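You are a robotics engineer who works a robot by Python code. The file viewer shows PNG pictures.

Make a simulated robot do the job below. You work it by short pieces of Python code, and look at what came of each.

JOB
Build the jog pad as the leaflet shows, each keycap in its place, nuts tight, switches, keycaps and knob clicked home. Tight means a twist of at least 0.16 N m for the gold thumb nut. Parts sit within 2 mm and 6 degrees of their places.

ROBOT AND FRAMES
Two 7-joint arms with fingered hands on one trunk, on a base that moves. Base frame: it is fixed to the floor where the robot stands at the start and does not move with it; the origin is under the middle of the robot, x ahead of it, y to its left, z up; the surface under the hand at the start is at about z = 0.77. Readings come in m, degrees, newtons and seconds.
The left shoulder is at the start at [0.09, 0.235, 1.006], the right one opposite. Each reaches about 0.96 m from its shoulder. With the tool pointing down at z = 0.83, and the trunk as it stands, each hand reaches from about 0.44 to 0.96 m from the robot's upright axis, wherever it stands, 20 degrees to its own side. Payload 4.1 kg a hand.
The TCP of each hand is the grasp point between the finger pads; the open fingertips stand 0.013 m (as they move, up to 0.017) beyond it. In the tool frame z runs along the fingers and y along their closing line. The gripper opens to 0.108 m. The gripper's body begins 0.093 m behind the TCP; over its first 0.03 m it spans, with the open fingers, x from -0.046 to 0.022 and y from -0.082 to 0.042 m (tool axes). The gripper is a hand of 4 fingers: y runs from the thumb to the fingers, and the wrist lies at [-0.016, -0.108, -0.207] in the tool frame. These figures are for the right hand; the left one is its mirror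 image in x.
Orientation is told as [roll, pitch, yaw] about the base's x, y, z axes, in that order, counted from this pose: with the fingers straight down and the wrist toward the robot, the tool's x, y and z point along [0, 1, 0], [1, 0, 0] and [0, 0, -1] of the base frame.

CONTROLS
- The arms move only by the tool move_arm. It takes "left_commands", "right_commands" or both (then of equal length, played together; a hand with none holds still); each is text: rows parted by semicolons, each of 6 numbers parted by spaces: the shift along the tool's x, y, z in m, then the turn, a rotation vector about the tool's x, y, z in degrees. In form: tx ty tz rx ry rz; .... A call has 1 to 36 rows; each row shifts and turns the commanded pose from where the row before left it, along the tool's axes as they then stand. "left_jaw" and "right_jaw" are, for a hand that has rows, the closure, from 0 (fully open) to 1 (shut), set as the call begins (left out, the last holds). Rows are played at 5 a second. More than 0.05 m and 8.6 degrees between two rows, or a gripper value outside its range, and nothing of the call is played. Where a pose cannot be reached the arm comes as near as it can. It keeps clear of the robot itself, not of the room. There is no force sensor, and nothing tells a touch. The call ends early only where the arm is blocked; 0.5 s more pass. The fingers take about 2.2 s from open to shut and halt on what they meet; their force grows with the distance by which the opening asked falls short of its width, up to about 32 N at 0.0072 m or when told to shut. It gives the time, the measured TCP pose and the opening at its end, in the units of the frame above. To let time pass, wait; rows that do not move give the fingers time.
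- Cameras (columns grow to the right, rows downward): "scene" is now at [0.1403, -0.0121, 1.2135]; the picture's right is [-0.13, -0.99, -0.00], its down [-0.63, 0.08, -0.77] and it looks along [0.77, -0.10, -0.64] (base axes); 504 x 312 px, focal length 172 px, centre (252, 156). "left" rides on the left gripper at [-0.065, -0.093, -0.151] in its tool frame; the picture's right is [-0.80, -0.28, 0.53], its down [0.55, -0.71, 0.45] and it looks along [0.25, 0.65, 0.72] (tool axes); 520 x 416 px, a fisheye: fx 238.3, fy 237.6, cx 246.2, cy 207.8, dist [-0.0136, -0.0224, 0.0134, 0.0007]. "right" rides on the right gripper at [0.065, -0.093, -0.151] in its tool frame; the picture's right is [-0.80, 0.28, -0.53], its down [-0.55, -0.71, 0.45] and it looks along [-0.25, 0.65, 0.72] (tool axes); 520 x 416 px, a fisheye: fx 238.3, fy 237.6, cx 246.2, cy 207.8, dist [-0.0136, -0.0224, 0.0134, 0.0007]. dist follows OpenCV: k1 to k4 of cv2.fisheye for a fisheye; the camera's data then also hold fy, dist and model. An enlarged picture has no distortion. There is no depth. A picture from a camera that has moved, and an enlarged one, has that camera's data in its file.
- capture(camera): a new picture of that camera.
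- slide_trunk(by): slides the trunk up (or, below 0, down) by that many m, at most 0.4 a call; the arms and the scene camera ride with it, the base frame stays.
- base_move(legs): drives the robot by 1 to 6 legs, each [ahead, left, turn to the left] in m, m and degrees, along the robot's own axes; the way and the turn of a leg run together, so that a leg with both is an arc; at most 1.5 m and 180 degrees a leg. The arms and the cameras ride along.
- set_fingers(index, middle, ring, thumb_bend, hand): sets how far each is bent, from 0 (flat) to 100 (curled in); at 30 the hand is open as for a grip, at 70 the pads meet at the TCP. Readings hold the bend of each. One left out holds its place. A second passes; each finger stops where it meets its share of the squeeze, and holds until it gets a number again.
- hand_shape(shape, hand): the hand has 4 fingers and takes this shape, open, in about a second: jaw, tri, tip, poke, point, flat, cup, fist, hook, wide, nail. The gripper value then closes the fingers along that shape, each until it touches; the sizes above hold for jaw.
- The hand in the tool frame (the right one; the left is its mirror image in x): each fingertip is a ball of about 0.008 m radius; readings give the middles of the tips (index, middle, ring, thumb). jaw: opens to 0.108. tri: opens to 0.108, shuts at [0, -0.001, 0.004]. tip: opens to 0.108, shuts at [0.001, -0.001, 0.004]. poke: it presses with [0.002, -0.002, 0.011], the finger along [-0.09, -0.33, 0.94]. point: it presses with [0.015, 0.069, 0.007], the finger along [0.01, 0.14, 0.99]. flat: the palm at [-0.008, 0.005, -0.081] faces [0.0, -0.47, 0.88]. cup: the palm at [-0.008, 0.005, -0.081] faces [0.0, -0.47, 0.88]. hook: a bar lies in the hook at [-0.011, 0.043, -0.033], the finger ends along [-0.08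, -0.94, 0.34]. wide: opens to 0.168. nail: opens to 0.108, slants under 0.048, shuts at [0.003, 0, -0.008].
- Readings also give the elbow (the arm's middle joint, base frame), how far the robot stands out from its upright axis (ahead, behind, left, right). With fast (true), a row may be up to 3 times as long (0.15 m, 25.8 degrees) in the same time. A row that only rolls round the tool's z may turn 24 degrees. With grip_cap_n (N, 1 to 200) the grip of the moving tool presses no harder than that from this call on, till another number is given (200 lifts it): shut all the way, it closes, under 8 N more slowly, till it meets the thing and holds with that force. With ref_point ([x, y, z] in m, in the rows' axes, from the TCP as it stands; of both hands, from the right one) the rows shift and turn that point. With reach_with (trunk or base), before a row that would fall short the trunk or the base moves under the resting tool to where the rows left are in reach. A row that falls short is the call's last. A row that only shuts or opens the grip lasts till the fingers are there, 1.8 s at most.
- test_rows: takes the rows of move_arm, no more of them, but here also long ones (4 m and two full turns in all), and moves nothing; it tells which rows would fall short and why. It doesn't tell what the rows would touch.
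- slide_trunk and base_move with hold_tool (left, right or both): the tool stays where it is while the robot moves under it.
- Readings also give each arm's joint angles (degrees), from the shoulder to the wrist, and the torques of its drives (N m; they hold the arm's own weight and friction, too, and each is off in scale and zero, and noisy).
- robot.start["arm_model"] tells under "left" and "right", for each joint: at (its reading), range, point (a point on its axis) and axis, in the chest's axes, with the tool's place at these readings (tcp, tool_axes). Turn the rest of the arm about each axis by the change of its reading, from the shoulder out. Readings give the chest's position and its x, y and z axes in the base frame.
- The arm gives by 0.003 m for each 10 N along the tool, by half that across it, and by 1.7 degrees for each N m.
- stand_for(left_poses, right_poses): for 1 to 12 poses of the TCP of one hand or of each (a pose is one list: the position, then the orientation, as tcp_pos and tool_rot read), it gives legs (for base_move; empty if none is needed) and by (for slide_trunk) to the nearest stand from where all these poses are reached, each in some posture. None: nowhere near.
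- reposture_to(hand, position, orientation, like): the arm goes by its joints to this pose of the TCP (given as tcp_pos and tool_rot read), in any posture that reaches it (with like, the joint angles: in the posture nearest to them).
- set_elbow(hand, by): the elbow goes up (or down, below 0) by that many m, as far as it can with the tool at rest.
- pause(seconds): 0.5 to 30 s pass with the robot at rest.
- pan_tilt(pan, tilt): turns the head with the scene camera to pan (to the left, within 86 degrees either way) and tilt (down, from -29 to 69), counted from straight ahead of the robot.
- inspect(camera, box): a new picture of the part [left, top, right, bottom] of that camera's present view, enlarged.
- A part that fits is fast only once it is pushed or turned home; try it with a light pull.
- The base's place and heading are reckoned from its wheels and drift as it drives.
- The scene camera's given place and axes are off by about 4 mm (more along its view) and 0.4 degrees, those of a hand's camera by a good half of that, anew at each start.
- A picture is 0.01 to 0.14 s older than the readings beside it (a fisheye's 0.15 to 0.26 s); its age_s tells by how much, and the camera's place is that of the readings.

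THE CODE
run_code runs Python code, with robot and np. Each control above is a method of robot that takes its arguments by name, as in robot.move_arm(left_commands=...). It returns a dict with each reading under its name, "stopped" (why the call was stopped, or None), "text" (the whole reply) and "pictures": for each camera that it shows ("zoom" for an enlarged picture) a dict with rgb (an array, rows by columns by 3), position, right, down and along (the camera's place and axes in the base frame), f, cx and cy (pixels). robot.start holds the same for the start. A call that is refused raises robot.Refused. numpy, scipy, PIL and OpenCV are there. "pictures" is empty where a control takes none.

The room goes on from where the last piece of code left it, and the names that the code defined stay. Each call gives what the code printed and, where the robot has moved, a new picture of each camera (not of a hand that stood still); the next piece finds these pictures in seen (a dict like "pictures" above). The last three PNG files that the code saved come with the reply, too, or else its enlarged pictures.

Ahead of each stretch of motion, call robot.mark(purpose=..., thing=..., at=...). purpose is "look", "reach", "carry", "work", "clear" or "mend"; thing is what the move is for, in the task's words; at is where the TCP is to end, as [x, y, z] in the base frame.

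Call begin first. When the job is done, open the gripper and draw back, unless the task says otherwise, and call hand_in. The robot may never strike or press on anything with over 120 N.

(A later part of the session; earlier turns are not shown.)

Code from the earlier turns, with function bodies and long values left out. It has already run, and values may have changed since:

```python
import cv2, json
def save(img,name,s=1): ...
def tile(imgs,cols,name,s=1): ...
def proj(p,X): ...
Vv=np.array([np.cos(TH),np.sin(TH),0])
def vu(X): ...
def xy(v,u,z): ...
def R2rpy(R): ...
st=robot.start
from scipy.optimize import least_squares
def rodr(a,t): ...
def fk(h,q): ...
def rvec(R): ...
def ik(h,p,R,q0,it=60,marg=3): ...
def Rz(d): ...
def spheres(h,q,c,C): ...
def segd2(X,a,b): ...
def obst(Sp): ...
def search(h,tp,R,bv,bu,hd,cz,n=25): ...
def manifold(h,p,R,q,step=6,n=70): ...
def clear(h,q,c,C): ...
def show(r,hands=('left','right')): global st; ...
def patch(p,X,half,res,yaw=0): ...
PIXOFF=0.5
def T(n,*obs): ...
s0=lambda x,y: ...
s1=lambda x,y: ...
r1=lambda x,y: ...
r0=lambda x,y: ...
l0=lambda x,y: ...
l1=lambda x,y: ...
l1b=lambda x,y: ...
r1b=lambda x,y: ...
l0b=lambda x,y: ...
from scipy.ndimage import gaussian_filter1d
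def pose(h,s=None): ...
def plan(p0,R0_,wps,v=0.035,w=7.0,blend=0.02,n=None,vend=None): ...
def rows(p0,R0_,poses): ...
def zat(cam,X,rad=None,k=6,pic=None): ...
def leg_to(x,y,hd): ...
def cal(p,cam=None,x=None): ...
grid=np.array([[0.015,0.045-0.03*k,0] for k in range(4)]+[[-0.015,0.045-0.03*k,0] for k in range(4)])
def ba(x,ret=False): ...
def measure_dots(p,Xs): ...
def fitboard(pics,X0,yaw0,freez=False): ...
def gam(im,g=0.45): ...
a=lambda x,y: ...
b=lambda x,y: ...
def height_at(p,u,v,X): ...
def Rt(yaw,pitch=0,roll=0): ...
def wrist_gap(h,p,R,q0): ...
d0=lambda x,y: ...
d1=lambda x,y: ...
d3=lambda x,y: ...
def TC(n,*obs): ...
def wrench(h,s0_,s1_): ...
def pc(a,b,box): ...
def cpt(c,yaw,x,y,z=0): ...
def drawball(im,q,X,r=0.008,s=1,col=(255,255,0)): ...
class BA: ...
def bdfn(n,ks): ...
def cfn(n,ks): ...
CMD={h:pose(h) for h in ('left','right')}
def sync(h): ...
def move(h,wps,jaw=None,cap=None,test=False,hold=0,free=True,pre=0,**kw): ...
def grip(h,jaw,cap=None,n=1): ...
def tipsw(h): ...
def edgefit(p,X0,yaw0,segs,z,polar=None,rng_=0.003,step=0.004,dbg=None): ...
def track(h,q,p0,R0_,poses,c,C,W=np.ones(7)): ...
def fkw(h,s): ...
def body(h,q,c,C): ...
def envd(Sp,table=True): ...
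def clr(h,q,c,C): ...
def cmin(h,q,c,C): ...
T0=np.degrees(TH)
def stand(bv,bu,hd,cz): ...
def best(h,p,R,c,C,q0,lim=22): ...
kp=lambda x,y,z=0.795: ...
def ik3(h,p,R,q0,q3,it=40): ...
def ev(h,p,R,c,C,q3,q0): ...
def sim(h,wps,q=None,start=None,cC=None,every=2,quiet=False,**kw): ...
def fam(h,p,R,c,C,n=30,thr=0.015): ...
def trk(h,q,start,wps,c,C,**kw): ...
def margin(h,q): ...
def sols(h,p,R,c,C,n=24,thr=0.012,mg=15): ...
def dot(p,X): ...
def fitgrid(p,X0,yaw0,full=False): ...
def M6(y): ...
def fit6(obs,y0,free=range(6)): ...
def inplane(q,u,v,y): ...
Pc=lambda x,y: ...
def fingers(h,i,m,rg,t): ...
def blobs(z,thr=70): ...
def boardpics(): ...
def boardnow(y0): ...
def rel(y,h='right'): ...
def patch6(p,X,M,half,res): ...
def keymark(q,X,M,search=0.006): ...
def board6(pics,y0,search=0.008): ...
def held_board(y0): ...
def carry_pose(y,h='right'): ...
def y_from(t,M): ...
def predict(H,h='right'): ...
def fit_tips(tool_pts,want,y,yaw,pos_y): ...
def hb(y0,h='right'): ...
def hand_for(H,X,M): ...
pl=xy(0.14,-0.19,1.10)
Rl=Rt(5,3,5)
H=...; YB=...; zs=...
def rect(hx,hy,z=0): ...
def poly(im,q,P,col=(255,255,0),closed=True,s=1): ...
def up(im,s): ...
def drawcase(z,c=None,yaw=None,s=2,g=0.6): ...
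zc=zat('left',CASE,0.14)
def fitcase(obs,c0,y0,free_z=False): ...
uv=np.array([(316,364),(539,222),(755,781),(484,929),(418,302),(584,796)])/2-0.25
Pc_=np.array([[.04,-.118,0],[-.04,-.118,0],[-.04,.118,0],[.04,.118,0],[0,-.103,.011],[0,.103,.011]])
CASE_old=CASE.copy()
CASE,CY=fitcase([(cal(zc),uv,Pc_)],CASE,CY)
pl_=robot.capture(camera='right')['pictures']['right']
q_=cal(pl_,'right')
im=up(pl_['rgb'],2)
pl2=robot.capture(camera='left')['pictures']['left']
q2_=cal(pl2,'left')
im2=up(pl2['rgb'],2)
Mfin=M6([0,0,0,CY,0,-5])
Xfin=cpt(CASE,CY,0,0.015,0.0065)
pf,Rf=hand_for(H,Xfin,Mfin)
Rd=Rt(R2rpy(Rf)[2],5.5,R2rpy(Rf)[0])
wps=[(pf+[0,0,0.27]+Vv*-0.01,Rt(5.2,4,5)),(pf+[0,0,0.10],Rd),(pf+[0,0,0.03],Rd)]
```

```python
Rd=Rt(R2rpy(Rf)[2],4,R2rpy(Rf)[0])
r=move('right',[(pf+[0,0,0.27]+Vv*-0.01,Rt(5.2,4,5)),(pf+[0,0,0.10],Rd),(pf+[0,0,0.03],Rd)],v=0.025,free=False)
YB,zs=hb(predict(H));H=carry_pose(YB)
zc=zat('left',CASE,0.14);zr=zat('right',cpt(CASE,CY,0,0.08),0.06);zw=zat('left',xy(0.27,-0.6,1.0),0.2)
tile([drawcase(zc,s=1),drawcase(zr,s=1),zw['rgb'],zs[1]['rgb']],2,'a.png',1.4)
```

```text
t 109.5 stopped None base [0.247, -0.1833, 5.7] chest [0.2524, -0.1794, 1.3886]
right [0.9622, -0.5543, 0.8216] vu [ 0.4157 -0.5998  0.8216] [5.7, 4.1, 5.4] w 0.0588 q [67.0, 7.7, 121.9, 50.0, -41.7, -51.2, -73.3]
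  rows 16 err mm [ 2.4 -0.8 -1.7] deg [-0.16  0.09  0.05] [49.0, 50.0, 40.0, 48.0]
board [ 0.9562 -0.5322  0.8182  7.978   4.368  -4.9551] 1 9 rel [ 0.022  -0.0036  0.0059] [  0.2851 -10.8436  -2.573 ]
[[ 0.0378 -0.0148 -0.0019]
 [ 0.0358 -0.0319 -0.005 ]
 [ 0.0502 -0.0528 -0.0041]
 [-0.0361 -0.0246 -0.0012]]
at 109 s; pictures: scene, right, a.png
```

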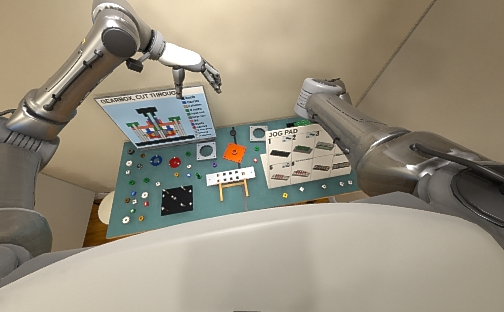

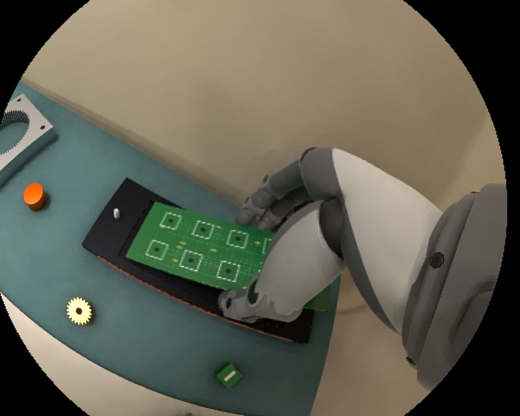

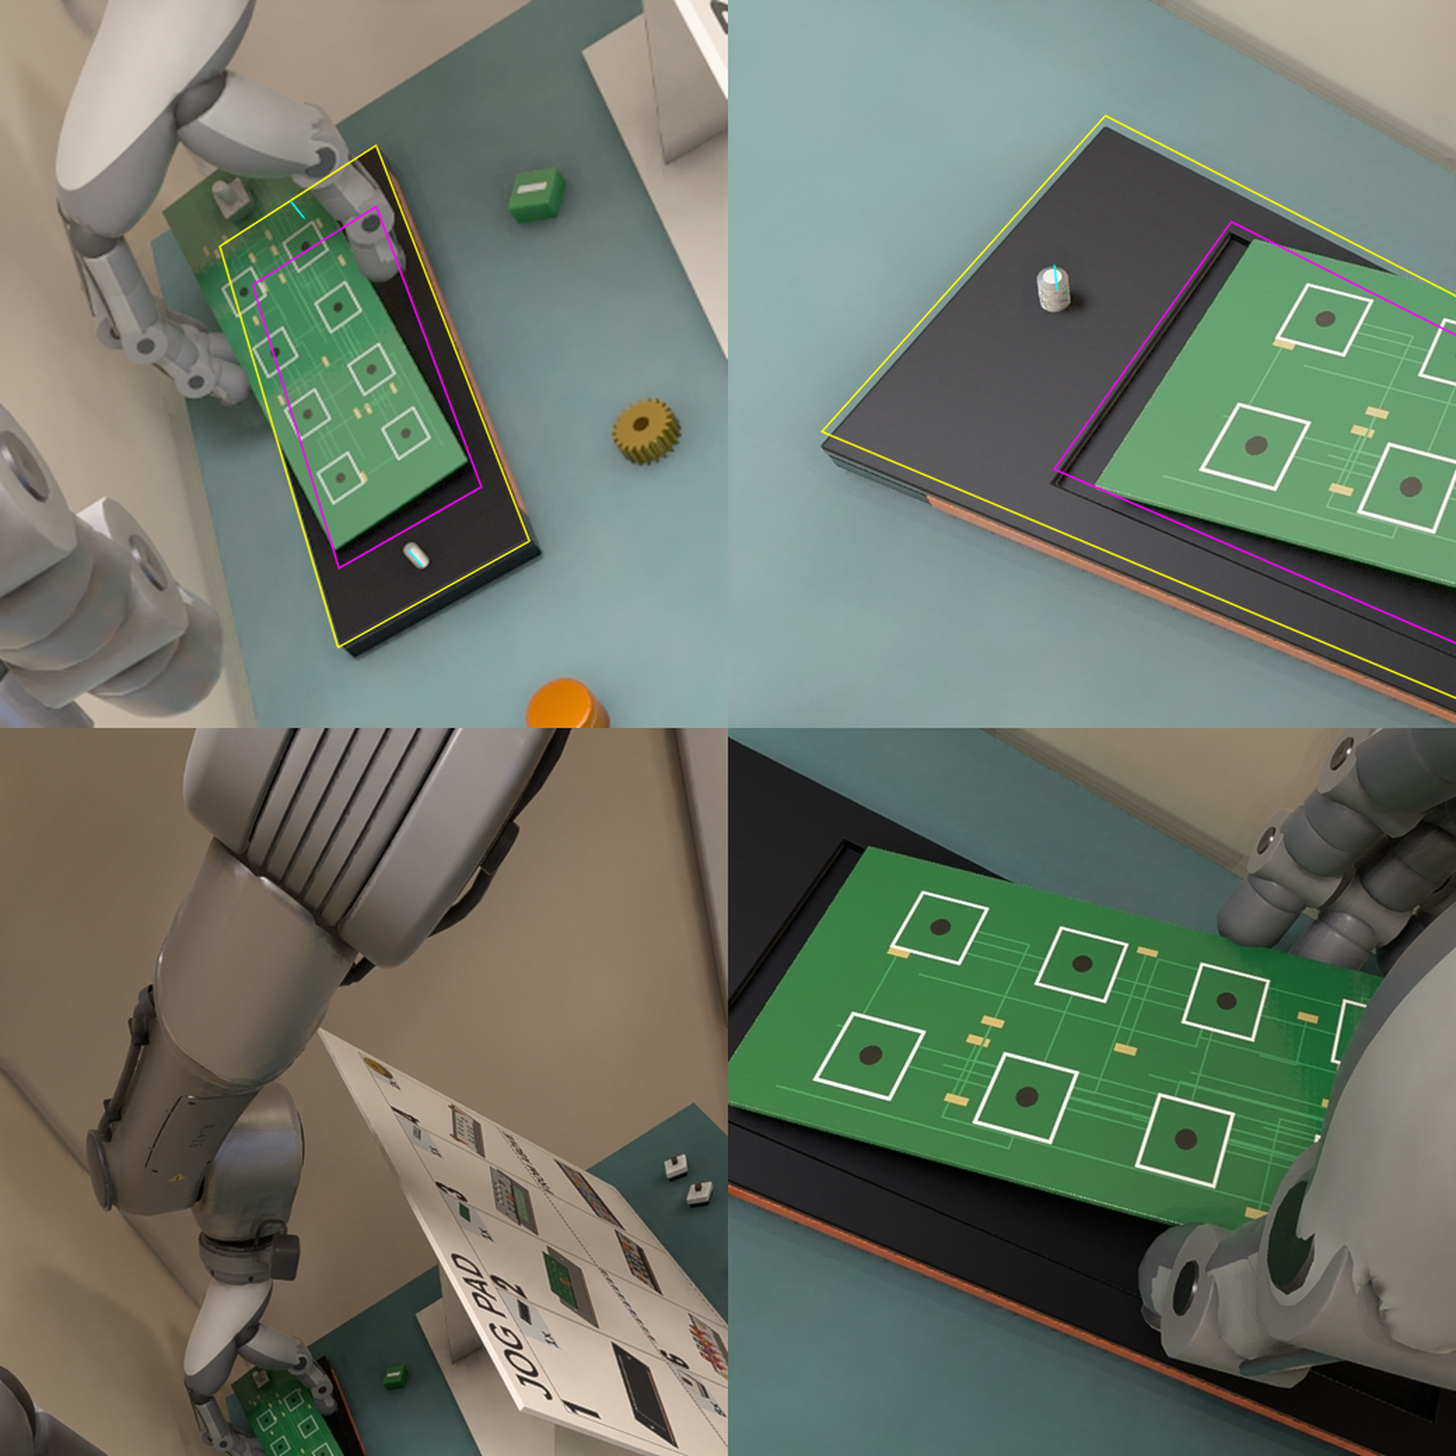

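```python
q_=cal(zs[1]);print(grid)
uvb=np.array([(940,927),(870,1055),(1082,963),(1027,1097),(1226,1000),(1186,1139)],float);uvb=(uvb-728+0.5)/1.4-0.5
gi=[int(np.argmin(np.linalg.norm(grid[:,:2]-g_,axis=1))) for g_ in [(0.015,0.045),(-0.015,0.045),(0.015,0.015),(-0.015,0.015),(0.015,-0.015),(-0.015,-0.015)]]
y_,e_=fit6([(q_,uvb,grid[gi])],np.r_[YB[:5],-18]);print(y_,np.abs(e_).max())
YB,zs=hb(y_);H=carry_pose(YB)
BC=np.array([[.03,.0677,-.0016],[-.03,.0677,-.0016],[-.03,-.0977,-.0016],[.03,-.0977,-.0016]])
uv=(np.array([(1105-728,127),(822-728,445),(1052-728,274)])+0.5)/1.4-0.5
cR,yR=fitcase([(cal(zr),uv,np.array([[.04,.118,0],[-.04,.118,0],[0,.103,.011]]))],CASE,CY,True);print(cR,yR)
print((YB[:3]+BC@M6(YB).T-cR)@Rz(yR))
zl=zat('left',YB[:3],0.075);print(board6([zl],YB))
zr2=zat('right',cpt(CASE,CY,0,0.085),0.045)
tile([drawcase(zr2,cR,yR,s=2,g=0.45),up(gam(zl['rgb'],0.6),2)],2,'a.png',0.9)
```

```text
[[ 0.015  0.045  0.   ]
 [ 0.015  0.015  0.   ]
 [ 0.015 -0.015  0.   ]
 [ 0.015 -0.045  0.   ]
 [-0.015  0.045  0.   ]
 [-0.015  0.015  0.   ]
 [-0.015 -0.015  0.   ]
 [-0.015 -0.045  0.   ]]
[  0.9554  -0.5338   0.8131  10.0075   3.4097 -20.4913] 0.06
board [  0.9554  -0.5339   0.813    9.7923   3.6335 -20.4702] 10 0.02 rel [ 0.0199 -0.0042  0.011 ] [ -1.0349 -26.4534  -4.3243]
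[[ 0.0381 -0.0151 -0.0013]
 [ 0.0355 -0.0306 -0.0088]
 [ 0.0493 -0.0513 -0.0139]
 [-0.0361 -0.0228 -0.0015]]
res mm [-0.2 -0.3 -0.1 -0.3  0.3  0.5]
[ 0.9549 -0.5472  0.7814] 7.970942790006762
[[ 0.0287  0.0768  0.0045]
 [-0.0312  0.0749  0.0083]
 [-0.0226 -0.0798  0.066 ]
 [ 0.0373 -0.0779  0.0622]]
(array([  0.9567,  -0.5319,   0.813 ,   9.8485,   3.6329, -20.396 ]), 8, np.float64(0.02))
at 109 s; pictures: a.png
```

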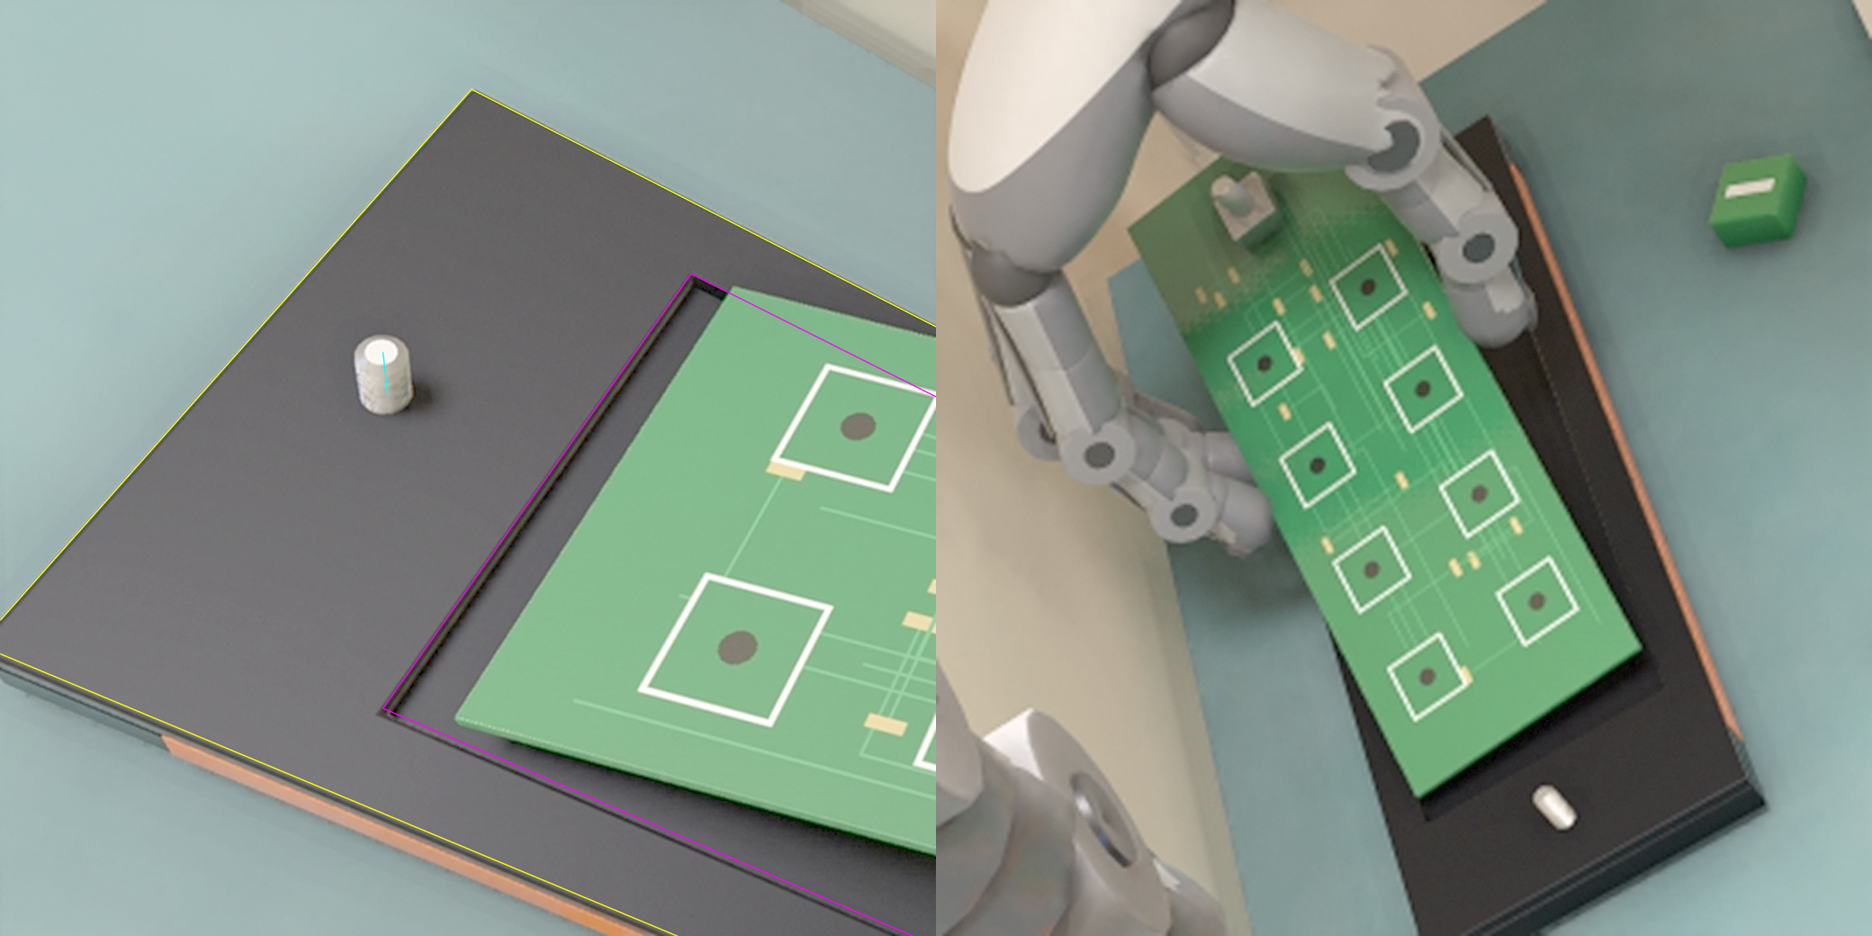

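```python
CASE,CY=cR,yR
def incase(X): return (np.atleast_2d(X)-CASE)@Rz(CY)
def servo(h,pt,Rt_,**kw):
    """move so that the measured pose goes to pt,Rt_"""
    p,R=pose(h);pc_,Rc_=CMD[h];return move(h,[(pc_+pt-p,Rt_@R.T@Rc_)],free=False,**kw)
print(incase(tipsw('right')))
Rn=Rt(5.0,0.5,6.0);Mn=Rn@H[1];print(y_from(np.zeros(3),Mn))
le=np.array([0,0.0677,-0.0016]);Xn=cpt(CASE,CY,0,0.0775,-0.002)-Mn@le;pn=Xn-Rn@H[0]
print(incase(Xn+BC@Mn.T),incase(pn+np.array(st['right_fingertips'])@Rn.T),pn-pose('right')[0])
p,R=pose('right');pc_,Rc_=CMD['right']
move('right',[(pc_+(pn-p)*[1,1,0.3],Rn@R.T@Rc_),(pc_+pn-p,None)],v=0.003,w=2,blend=0.002,free=False)
def look_board():
    global YB,H,zs,CASE,CY
    y0=predict(H);best=None
    for dr in (0,5,-5,10,15):
        M0_=M6(y0);pv=y0[:3]+M0_@[0,-0.019,0];y1=y0+[0,0,0,0,0,dr];y1[:3]=pv-M6(y1)@[0,-0.019,0]
        if best is None: zs=[zat('right',y0[:3]+M0_@[0,0.028,0],0.045),zat('right',y0[:3]+M0_@[-0.005,0,0],0.06)]
        y,n_,e=board6(zs,y1)
        if best is None or (n_>best[1] and e<1): best=(y,n_,e)
        if best[1]>=9: break
    YB=best[0];H=carry_pose(YB);print('board',*best);print(incase(YB[:3]+BC@M6(YB).T));print('tips/board',(tipsw('right')-YB[:3])@M6(YB));print('tips/case',incase(tipsw('right')))
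    zr2=zat('right',cpt(CASE,CY,0,0.08),0.05);zl=zat('left',CASE,0.12)
    tile([drawcase(zr2,s=2,g=0.45),up(gam(zl['rgb'],0.5),2)],2,'a.png',0.9)
look_board()
```

```text
[[ 0.041  -0.0003  0.0332]
 [ 0.039  -0.0175  0.0317]
 [ 0.0535 -0.0383  0.0334]
 [-0.0325 -0.0099  0.0403]]
[  0.       0.       0.       9.381    0.0211 -20.4466]
[[ 0.03    0.0782 -0.002 ]
 [-0.03    0.0768 -0.002 ]
 [-0.0262 -0.0782  0.0558]
 [ 0.0338 -0.0767  0.0558]] [[ 0.04    0.001   0.0272]
 [ 0.0378 -0.0162  0.0256]
 [ 0.0521 -0.0371  0.0281]
 [-0.034  -0.0081  0.0297]] [-0.0017  0.0013 -0.0082]
t 111.1 stopped None base [0.247, -0.1833, 5.7] chest [0.2522, -0.1794, 1.3886]
right [0.9614, -0.552, 0.8148] vu [ 0.4152 -0.5974  0.8148] [6.1, 0.4, 5.1] w 0.0587 q [66.4, 7.4, 123.3, 52.5, -35.2, -51.6, -79.7]
  rows 6 err mm [ 3.3  0.2 -0.2] deg [-0.05 -0.    0.14] [49.0, 50.0, 40.0, 48.0]
board [  0.9551  -0.5321   0.8053   9.4217  -0.2632 -20.305 ] 10 0.04
[[ 0.0308  0.0786 -0.001 ]
 [-0.0291  0.0771 -0.0013]
 [-0.0255 -0.078   0.0561]
 [ 0.0345 -0.0765  0.0564]]
tips/board [[ 0.0383 -0.0147 -0.0005]
 [ 0.0358 -0.0303 -0.008 ]
 [ 0.0496 -0.051  -0.013 ]
 [-0.0358 -0.0226 -0.0005]]
tips/case [[ 0.041   0.002   0.0287]
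 [ 0.0389 -0.0153  0.027 ]
 [ 0.0532 -0.0361  0.0295]
 [-0.033  -0.0073  0.031 ]]
at 111 s; pictures: scene, right, a.png
```

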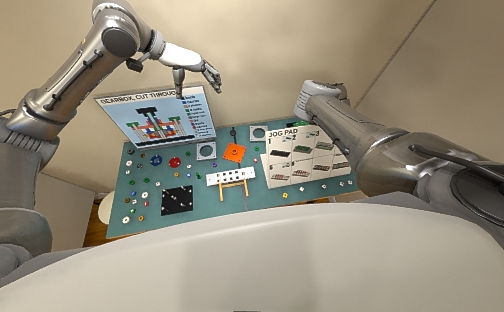

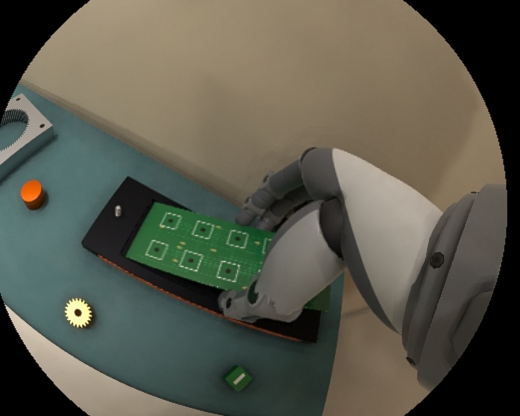

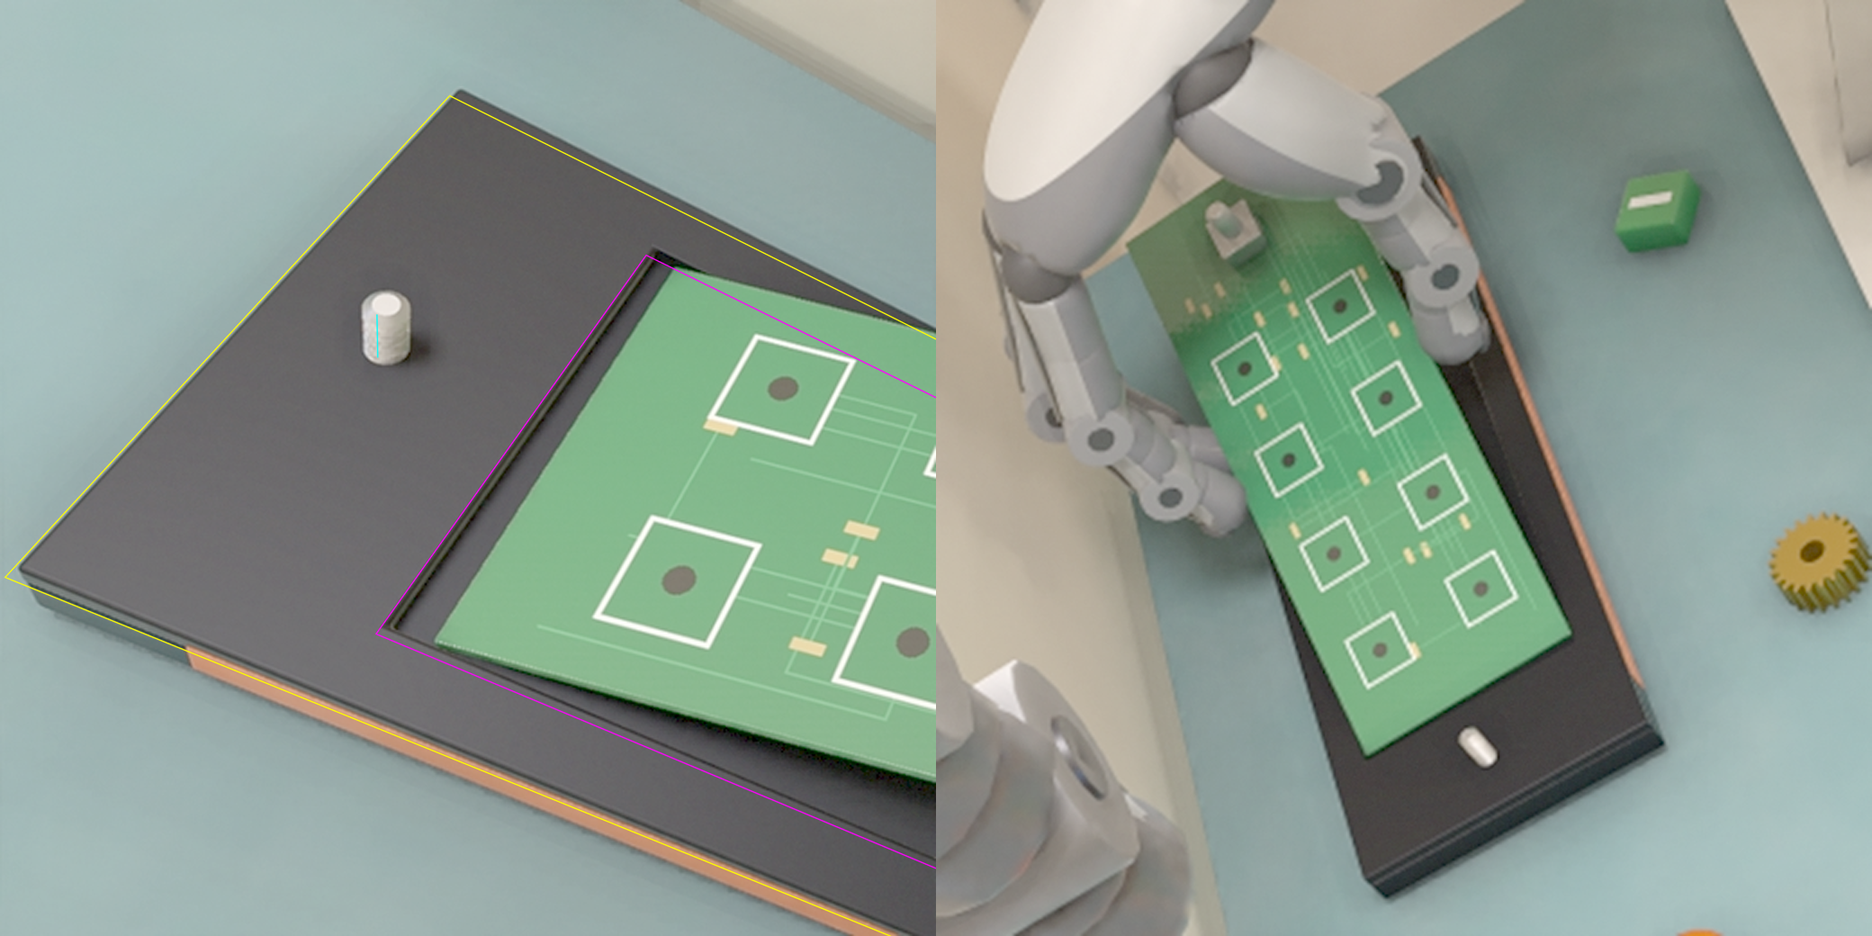

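```python
from scipy.ndimage import map_coordinates
def efit(views,y0,free=(0,1,2,3),searches=(0.003,0.0012,0.0006),pts=None,verbose=True,ming=0.02,prior=None,step=0.003):
    """views: list of (cal pic, segs[(A,B[,sign])]); sign +1: brighter to the image-left of A->B ... 0 any. pose y=[x,y,z,yaw,pitch,roll]"""
    y=np.array(y0,float);free=list(free);G=[cv2.GaussianBlur(np.log(q['rgb'].astype(np.float32)+10),(0,0),0.9) for q,_ in views]
    for sr in searches:
        ob=[]
        for (q,segs),g in zip(views,G):
            M=M6(y);PP=[];NN=[];UU=[];WW=[]
            for sg in segs:
                A_,B_=np.array(sg[0],float),np.array(sg[1],float);L_=np.linalg.norm(B_-A_);m=max(1,int(L_/step));ts=(np.arange(m)+0.5)/m
                Pm=A_+ts[:,None]*(B_-A_);Pw=y[:3]+Pm@M.T;uv=proj(q,Pw);uv2=proj(q,Pw+M@(B_-A_)/L_*1e-4);t=uv2-uv;pl=np.linalg.norm(t,axis=1)[:,None];t/=pl;nn=np.stack([t[:,1],-t[:,0]],1)
                for k in range(m):
                    sc=q['f']/np.linalg.norm(Pw[k]-q['position']);s=np.arange(-sr*sc-1,sr*sc+1.01,0.25);al=np.linspace(-0.4,0.4,5)*min(L_/m*1e4*pl[k,0],12)
                    U_=uv[k]-PIXOFF+s[:,None,None]*nn[k]+al[None,:,None]*t[k]
                    if U_.min()<1 or U_[...,0].max()>g.shape[1]-2 or U_[...,1].max()>g.shape[0]-2: continue
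                    pr=cv2.remap(g,U_[...,0].astype(np.float32),U_[...,1].astype(np.float32),cv2.INTER_CUBIC).mean(1);d=gaussian_filter1d(pr,2,axis=0,order=1,mode='nearest')*4
                    sgn=sg[2] if len(sg)>2 else 0
                    d=np.linalg.norm(d,axis=1) if np.all(np.array(sgn)==0) else d@(np.ones(3)*sgn/1.73 if np.isscalar(sgn) else np.array(sgn)/np.linalg.norm(sgn))
                    i=int(np.argmax(d))
                    if i<2 or i>len(d)-3 or d[i]<ming: continue
                    di=0.5*(d[i-1]-d[i+1])/(d[i-1]-2*d[i]+d[i+1]-1e-9)
                    PP.append(Pm[k]);NN.append(nn[k]/sc*1000);UU.append(uv[k]+(s[i]+di*0.25)*nn[k])
            if PP: ob.append((q,np.array(PP),np.array(NN),np.array(UU)))
        def f(x):
            yy=y.copy();yy[free]=x;M=M6(yy);o=[((proj(q,yy[:3]+P@M.T)-U_)*N).sum(1) for q,P,N,U_ in ob]
            for q,uv,P in (pts or []): o.append(((proj(q,yy[:3]+np.array(P)@M.T)-uv)/q['f']*np.linalg.norm(yy[:3]-q['position'])*3000).ravel())
            if prior is not None: o.append(((yy-y0)/np.array(prior))[free]*0.3)
            return np.concatenate(o)
        s_=least_squares(f,y[free],loss='cauchy',f_scale=max(0.12,sr*200),x_scale=np.array([1e-3]*3+[1]*3)[free]);y[free]=s_.x
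    if verbose: print('efit',np.round(y,4),'n',len(s_.fun),'inl',int((abs(s_.fun)<0.25).sum()),'med',round(float(np.median(abs(s_.fun))),3))
    return y
def drawsegs(im,q,y,segs,s=1,col=(255,255,0)):
    for sg in segs: poly(im,q,y[:3]+np.linspace(sg[0],sg[1],4)@M6(y).T,col,False,s)
def disc_center(q,X,half=0.004,bright=True):
    im,G=patch(q,X,half,0.0001);g=cv2.GaussianBlur(im.astype(np.float32).min(2),(0,0),1);g=g if bright else -g
    m=(g>g.max()-12).astype(np.uint8);n,lab,stt,cen=cv2.connectedComponentsWithStats(m);k=1+np.argmax(stt[1:,4]);j,i=cen[k]
    return proj(q,G[0,0]+i*(G[1,0]-G[0,0])+j*(G[0,1]-G[0,0]))[0]
SEG_R=[((.04,.116,0),(.04,.07,0)),((-.038,.118,0),(.038,.118,0)),((-.04,.10,-.011),(-.04,.116,-.011)),((-.04,-.02,-.011),(-.04,.09,-.011))]
zr2=zat('right',cpt(CASE,CY,-0.005,0.07),0.065);q_=cal(zr2)
yc=np.r_[CASE,CY,0,0]
st_=disc_center(q_,cpt(CASE,CY,0.001,0.103,0.011),0.005)
yc=efit([(q_,SEG_R)],yc,pts=[(q_,st_[None],[[0,.103,.011]])])
im=up(gam(zr2['rgb'],0.45),3);drawsegs(im,q_,yc,SEG_R,3);poly(im,q_,yc[:3]+rect(0.03075,0.08375)@M6(yc).T,(255,0,255),s=3)
save(im,'a.png',1)
```

```text
efit [ 0.9557 -0.5481  0.7828  7.8867  0.      0.    ] n 81 inl 79 med 0.014
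at 111 s; pictures: a.png
```

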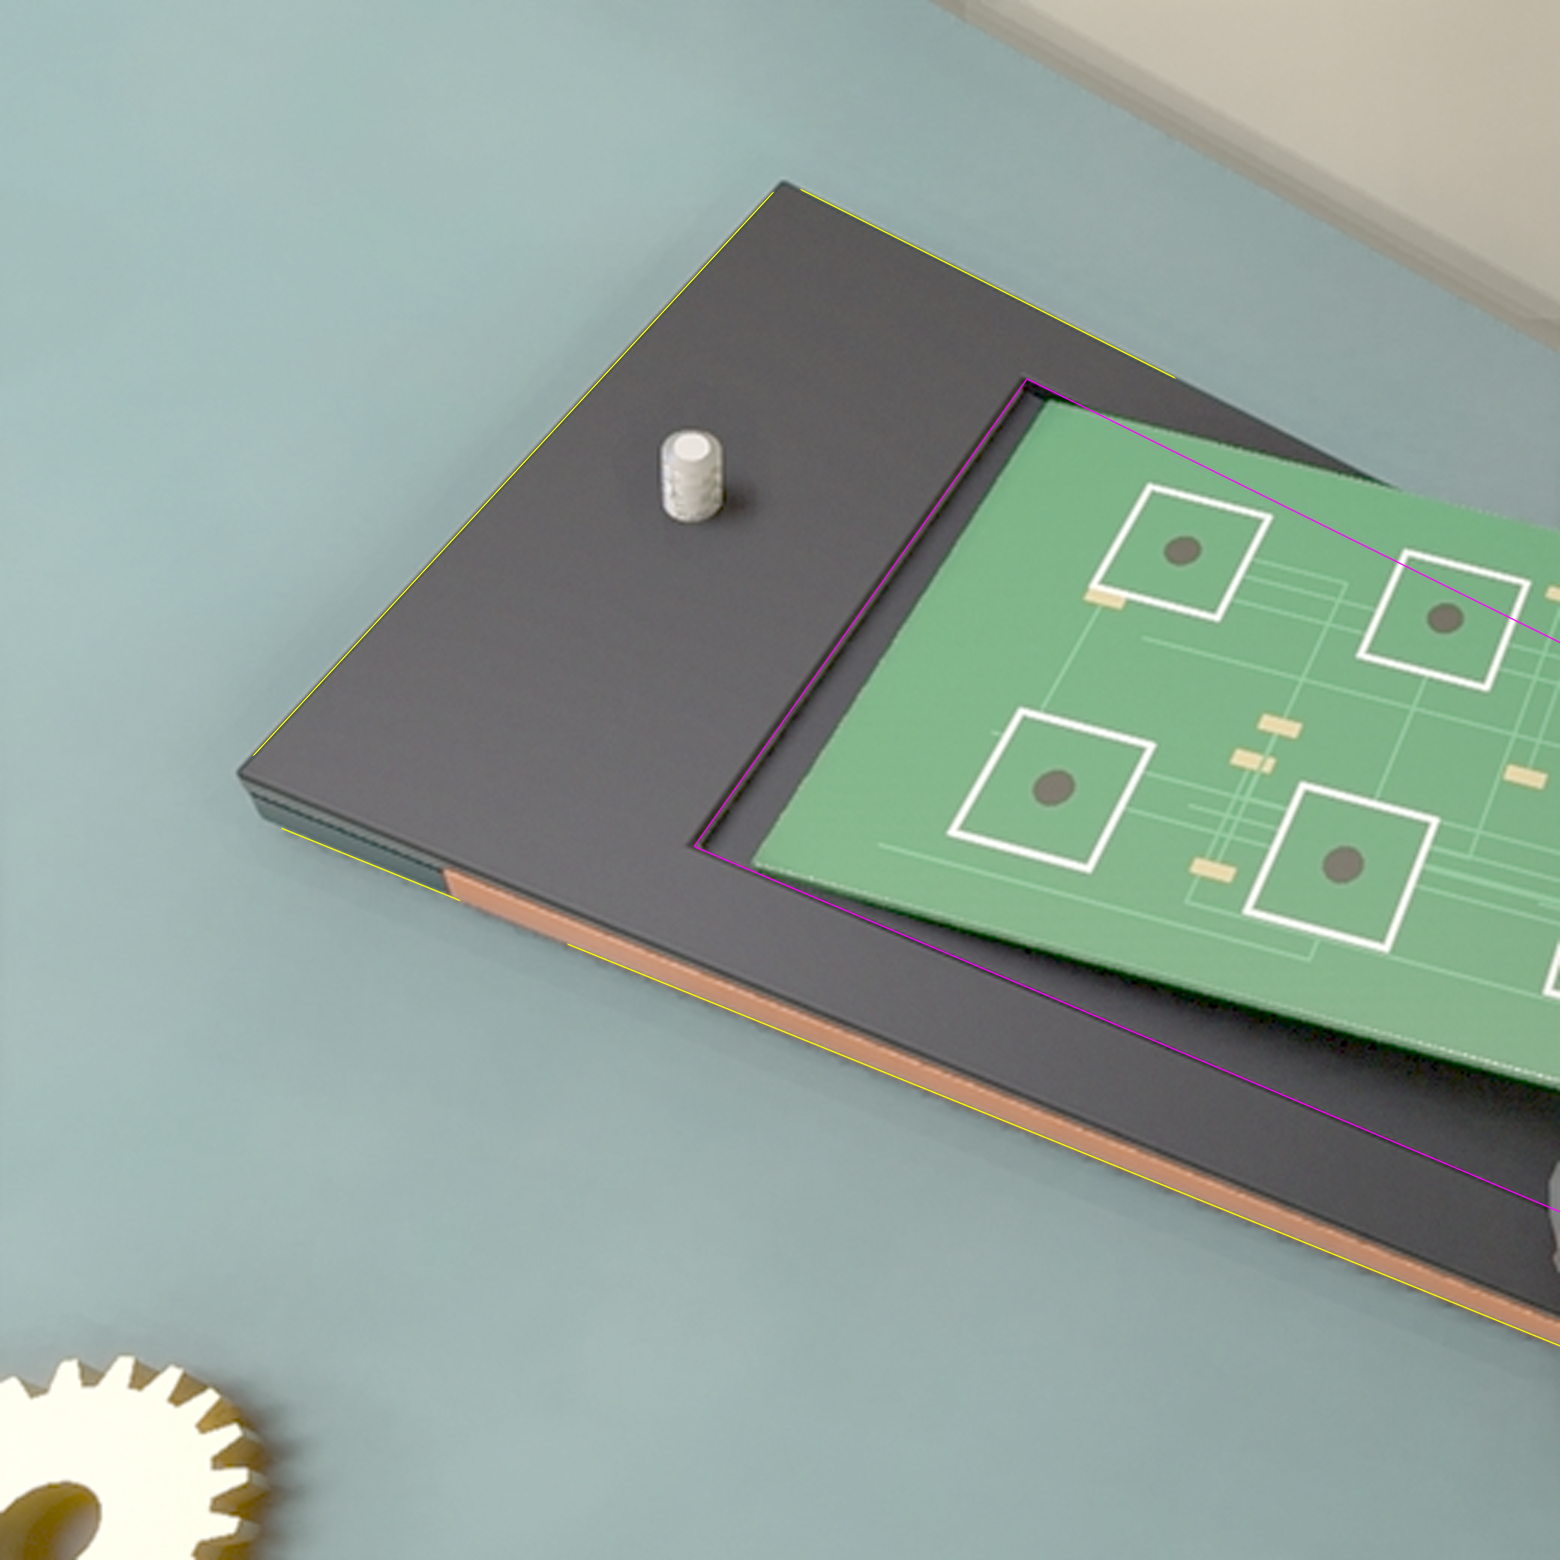

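```python
def case_r():
    global CASE,CY
    z=zat('right',cpt(CASE,CY,-0.005,0.07),0.065);q=cal(z);s=disc_center(q,cpt(CASE,CY,0,0.103,0.011),0.005)
    y=efit([(q,SEG_R)],np.r_[CASE,CY,0,0],pts=[(q,s[None],[[0,.103,.011]])]);CASE,CY=y[:3],y[3];return z
case_r()
move('right',[(CMD['right'][0]+Rz(CY)@[-0.0015,-0.0005,-0.011],None)],v=0.0025,free=False)
case_r();look_board()
```

```text
efit [ 0.9557 -0.5481  0.7828  7.8844  0.      0.    ] n 81 inl 79 med 0.012
t 113.1 stopped None base [0.247, -0.1833, 5.7] chest [0.2524, -0.1794, 1.3881]
right [0.9577, -0.5536, 0.8029] vu [ 0.4113 -0.5986  0.8029] [6.2, 0.3, 5.0] w 0.0588 q [65.6, 8.3, 124.9, 50.5, -35.6, -50.1, -80.5]
  rows 7 err mm [ 1.  -0.7 -1.1] deg [ 0.05 -0.1   0.04] [49.0, 50.0, 40.0, 48.0]
efit [ 0.9584 -0.5432  0.7783  7.9701  0.      0.    ] n 82 inl 74 med 0.034
board [  0.9528  -0.5299   0.7972   8.7527  -0.4325 -12.6081] 11 0.03
[[ 0.0255  0.0801  0.0028]
 [-0.0345  0.0792  0.0023]
 [-0.0325 -0.0822  0.0384]
 [ 0.0274 -0.0813  0.0389]]
tips/board [[ 0.0365 -0.0169 -0.003 ]
 [ 0.0342 -0.0333 -0.0083]
 [ 0.0482 -0.0544 -0.0106]
 [-0.0375 -0.0254 -0.002 ]]
tips/case [[ 0.0331 -0.0027  0.02  ]
 [ 0.031  -0.0199  0.0183]
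 [ 0.0452 -0.0408  0.0208]
 [-0.0409 -0.0118  0.0222]]
at 113 s; pictures: scene, right, a.png
```

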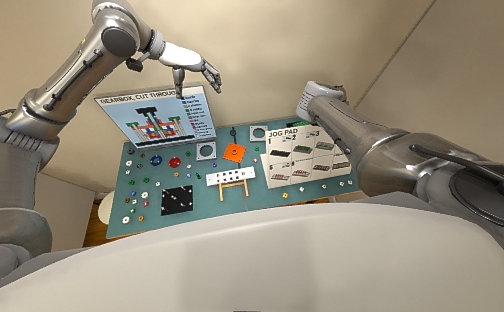

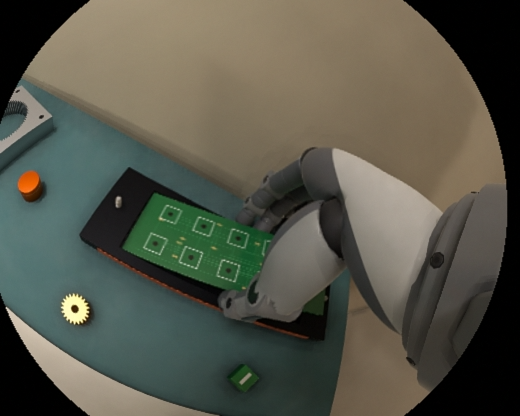

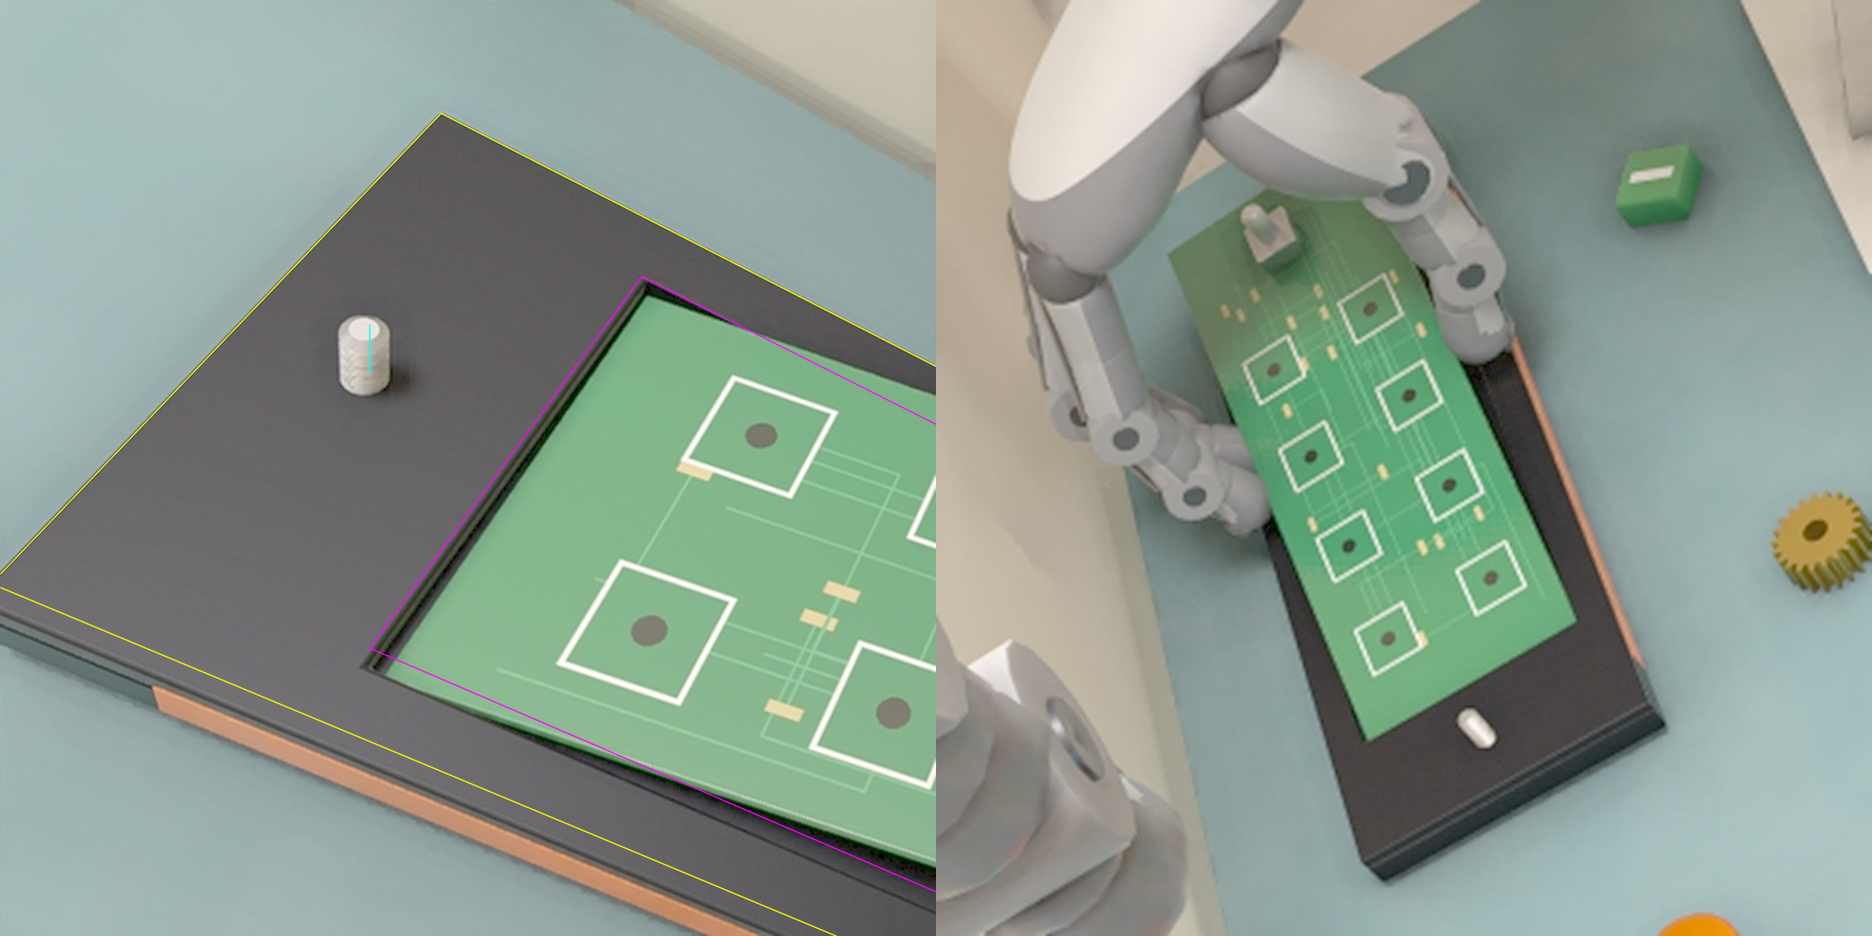

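```python
SEG_R=[((.04,.116,0),(.04,.07,0),1),((-.038,.118,0),(.038,.118,0),1),((-.04,.10,-.011),(-.04,.116,-.011),1),((-.04,-.02,-.011),(-.04,.09,-.011),(-1,0.3,0.5))]
CASE,CY=np.array([0.9545,-0.5475,0.782]),7.9
case_r();look_board()
```

```text
efit [ 0.9548 -0.5458  0.7837  7.8835  0.      0.    ] n 81 inl 79 med 0.01
board [  0.9528  -0.5299   0.7972   8.7466  -0.3566 -12.574 ] 10 0.03
[[ 0.0293  0.0822 -0.0026]
 [-0.0306  0.0813 -0.0029]
 [-0.0284 -0.0801  0.0331]
 [ 0.0316 -0.0792  0.0334]]
tips/board [[ 0.0366 -0.0169 -0.0029]
 [ 0.0342 -0.0333 -0.0083]
 [ 0.0482 -0.0544 -0.0106]
 [-0.0375 -0.0254 -0.0021]]
tips/case [[ 0.037  -0.0005  0.0146]
 [ 0.035  -0.0178  0.0129]
 [ 0.0493 -0.0386  0.0154]
 [-0.0369 -0.0098  0.0168]]
at 113 s; pictures: a.png
```

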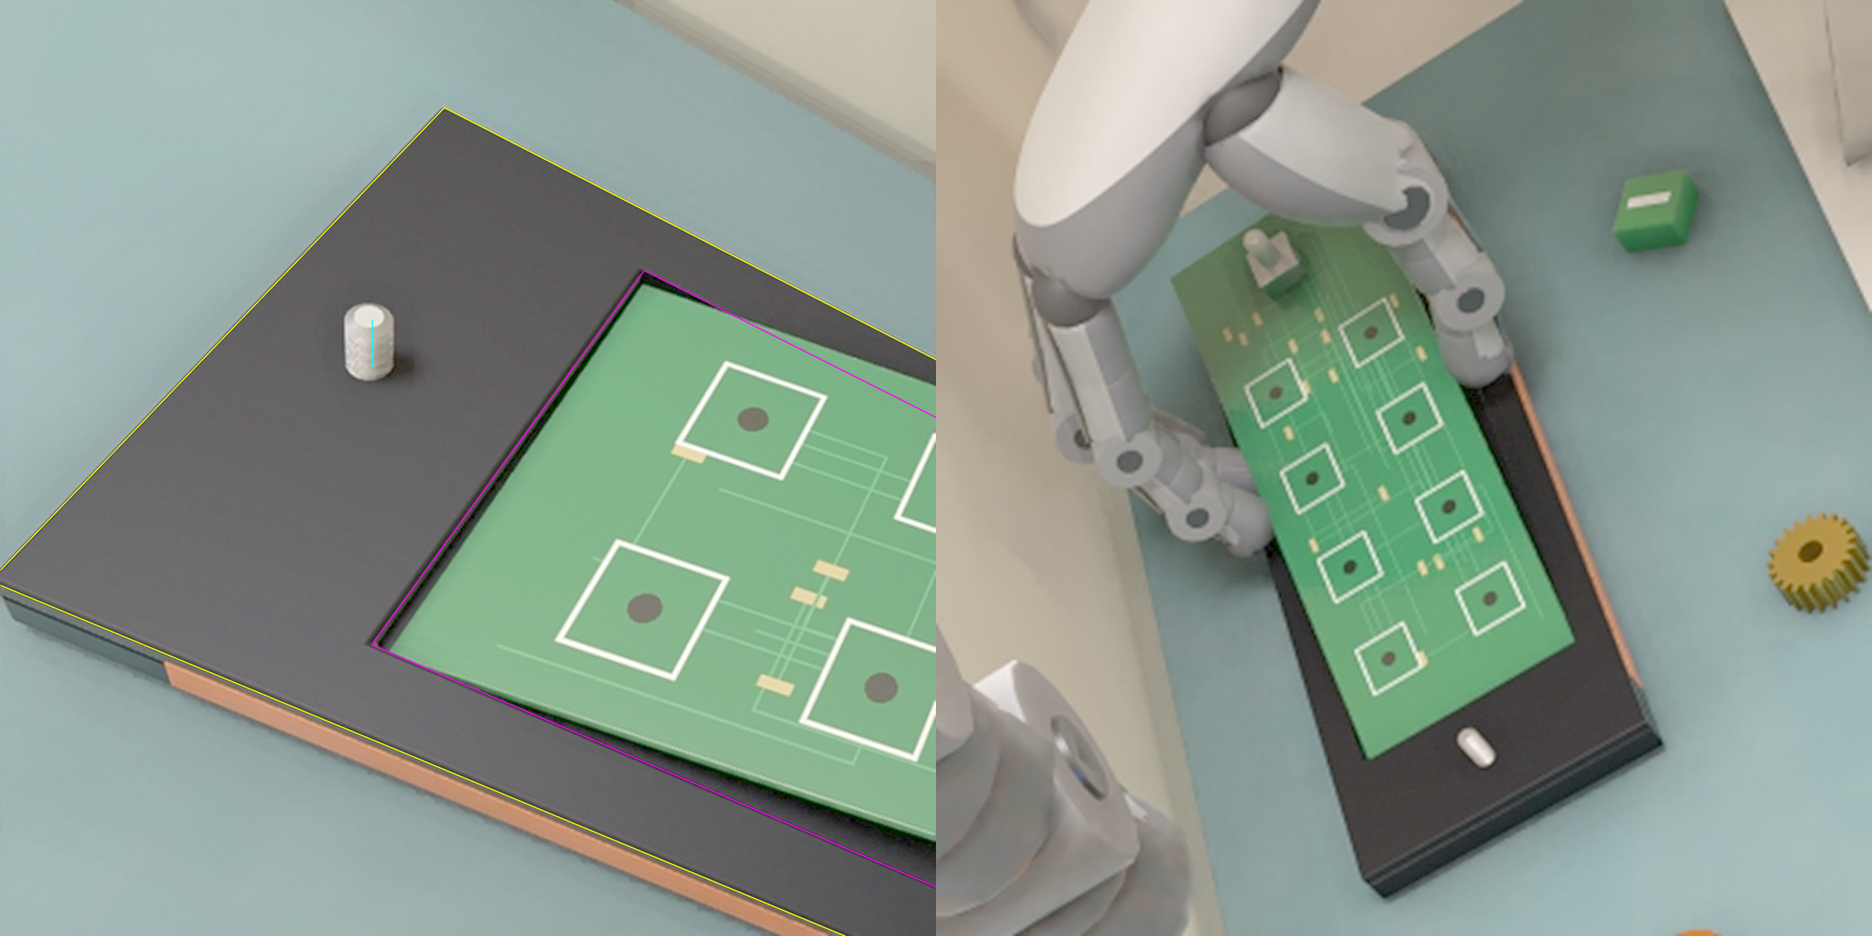

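```python
move('right',[(CMD['right'][0]+Rz(CY)@[-0.0002,0.0,-0.0045],None)],v=0.002,free=False)
fingers('right',None,46,None,None)
case_r();look_board()
```

```text
t 114.5 stopped None base [0.247, -0.1833, 5.7] chest [0.2522, -0.1794, 1.3881]
right [0.9589, -0.5526, 0.7987] vu [ 0.4126 -0.5978  0.7987] [6.1, 0.4, 5.0] w 0.0591 q [64.9, 8.6, 124.7, 49.1, -35.4, -49.5, -80.1]
  rows 5 err mm [ 2.4  0.4 -0.8] deg [-0.05 -0.    0.04] [50.0, 51.0, 40.0, 46.0]
t 115.4 stopped None base [0.247, -0.1833, 5.7] chest [0.252, -0.1794, 1.3881]
right [0.9589, -0.5529, 0.7988] vu [ 0.4126 -0.5981  0.7988] [6.1, 0.4, 5.0] w 0.0591 q [64.9, 8.6, 124.7, 49.2, -35.3, -49.4, -80.2]
   [50.0, 47.0, 40.0, 48.0] [[0.0082, 0.0339, 0.0055], [-0.0091, 0.0388, 0.0044], [-0.0283, 0.0489, 0.0005], [-0.0037, -0.039, 0.002]]
efit [ 0.9542 -0.5469  0.7824  8.0443  0.      0.    ] n 80 inl 78 med 0.018
board [ 0.9517 -0.5317  0.7937  8.6114 -1.8826 -8.9742] 10 0.02
[[ 0.0293  0.0823  0.0002]
 [-0.0307  0.0817 -0.0018]
 [-0.0299 -0.0817  0.024 ]
 [ 0.0301 -0.0811  0.026 ]]
tips/board [[ 0.0383 -0.0151 -0.0034]
 [ 0.0421 -0.0323 -0.007 ]
 [ 0.051  -0.0524 -0.0087]
 [-0.0351 -0.0234  0.0005]]
tips/case [[ 0.0381  0.0003  0.0116]
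 [ 0.042  -0.0172  0.0108]
 [ 0.0511 -0.0373  0.0126]
 [-0.0354 -0.008   0.0143]]
at 115 s; pictures: scene, right, a.png
```

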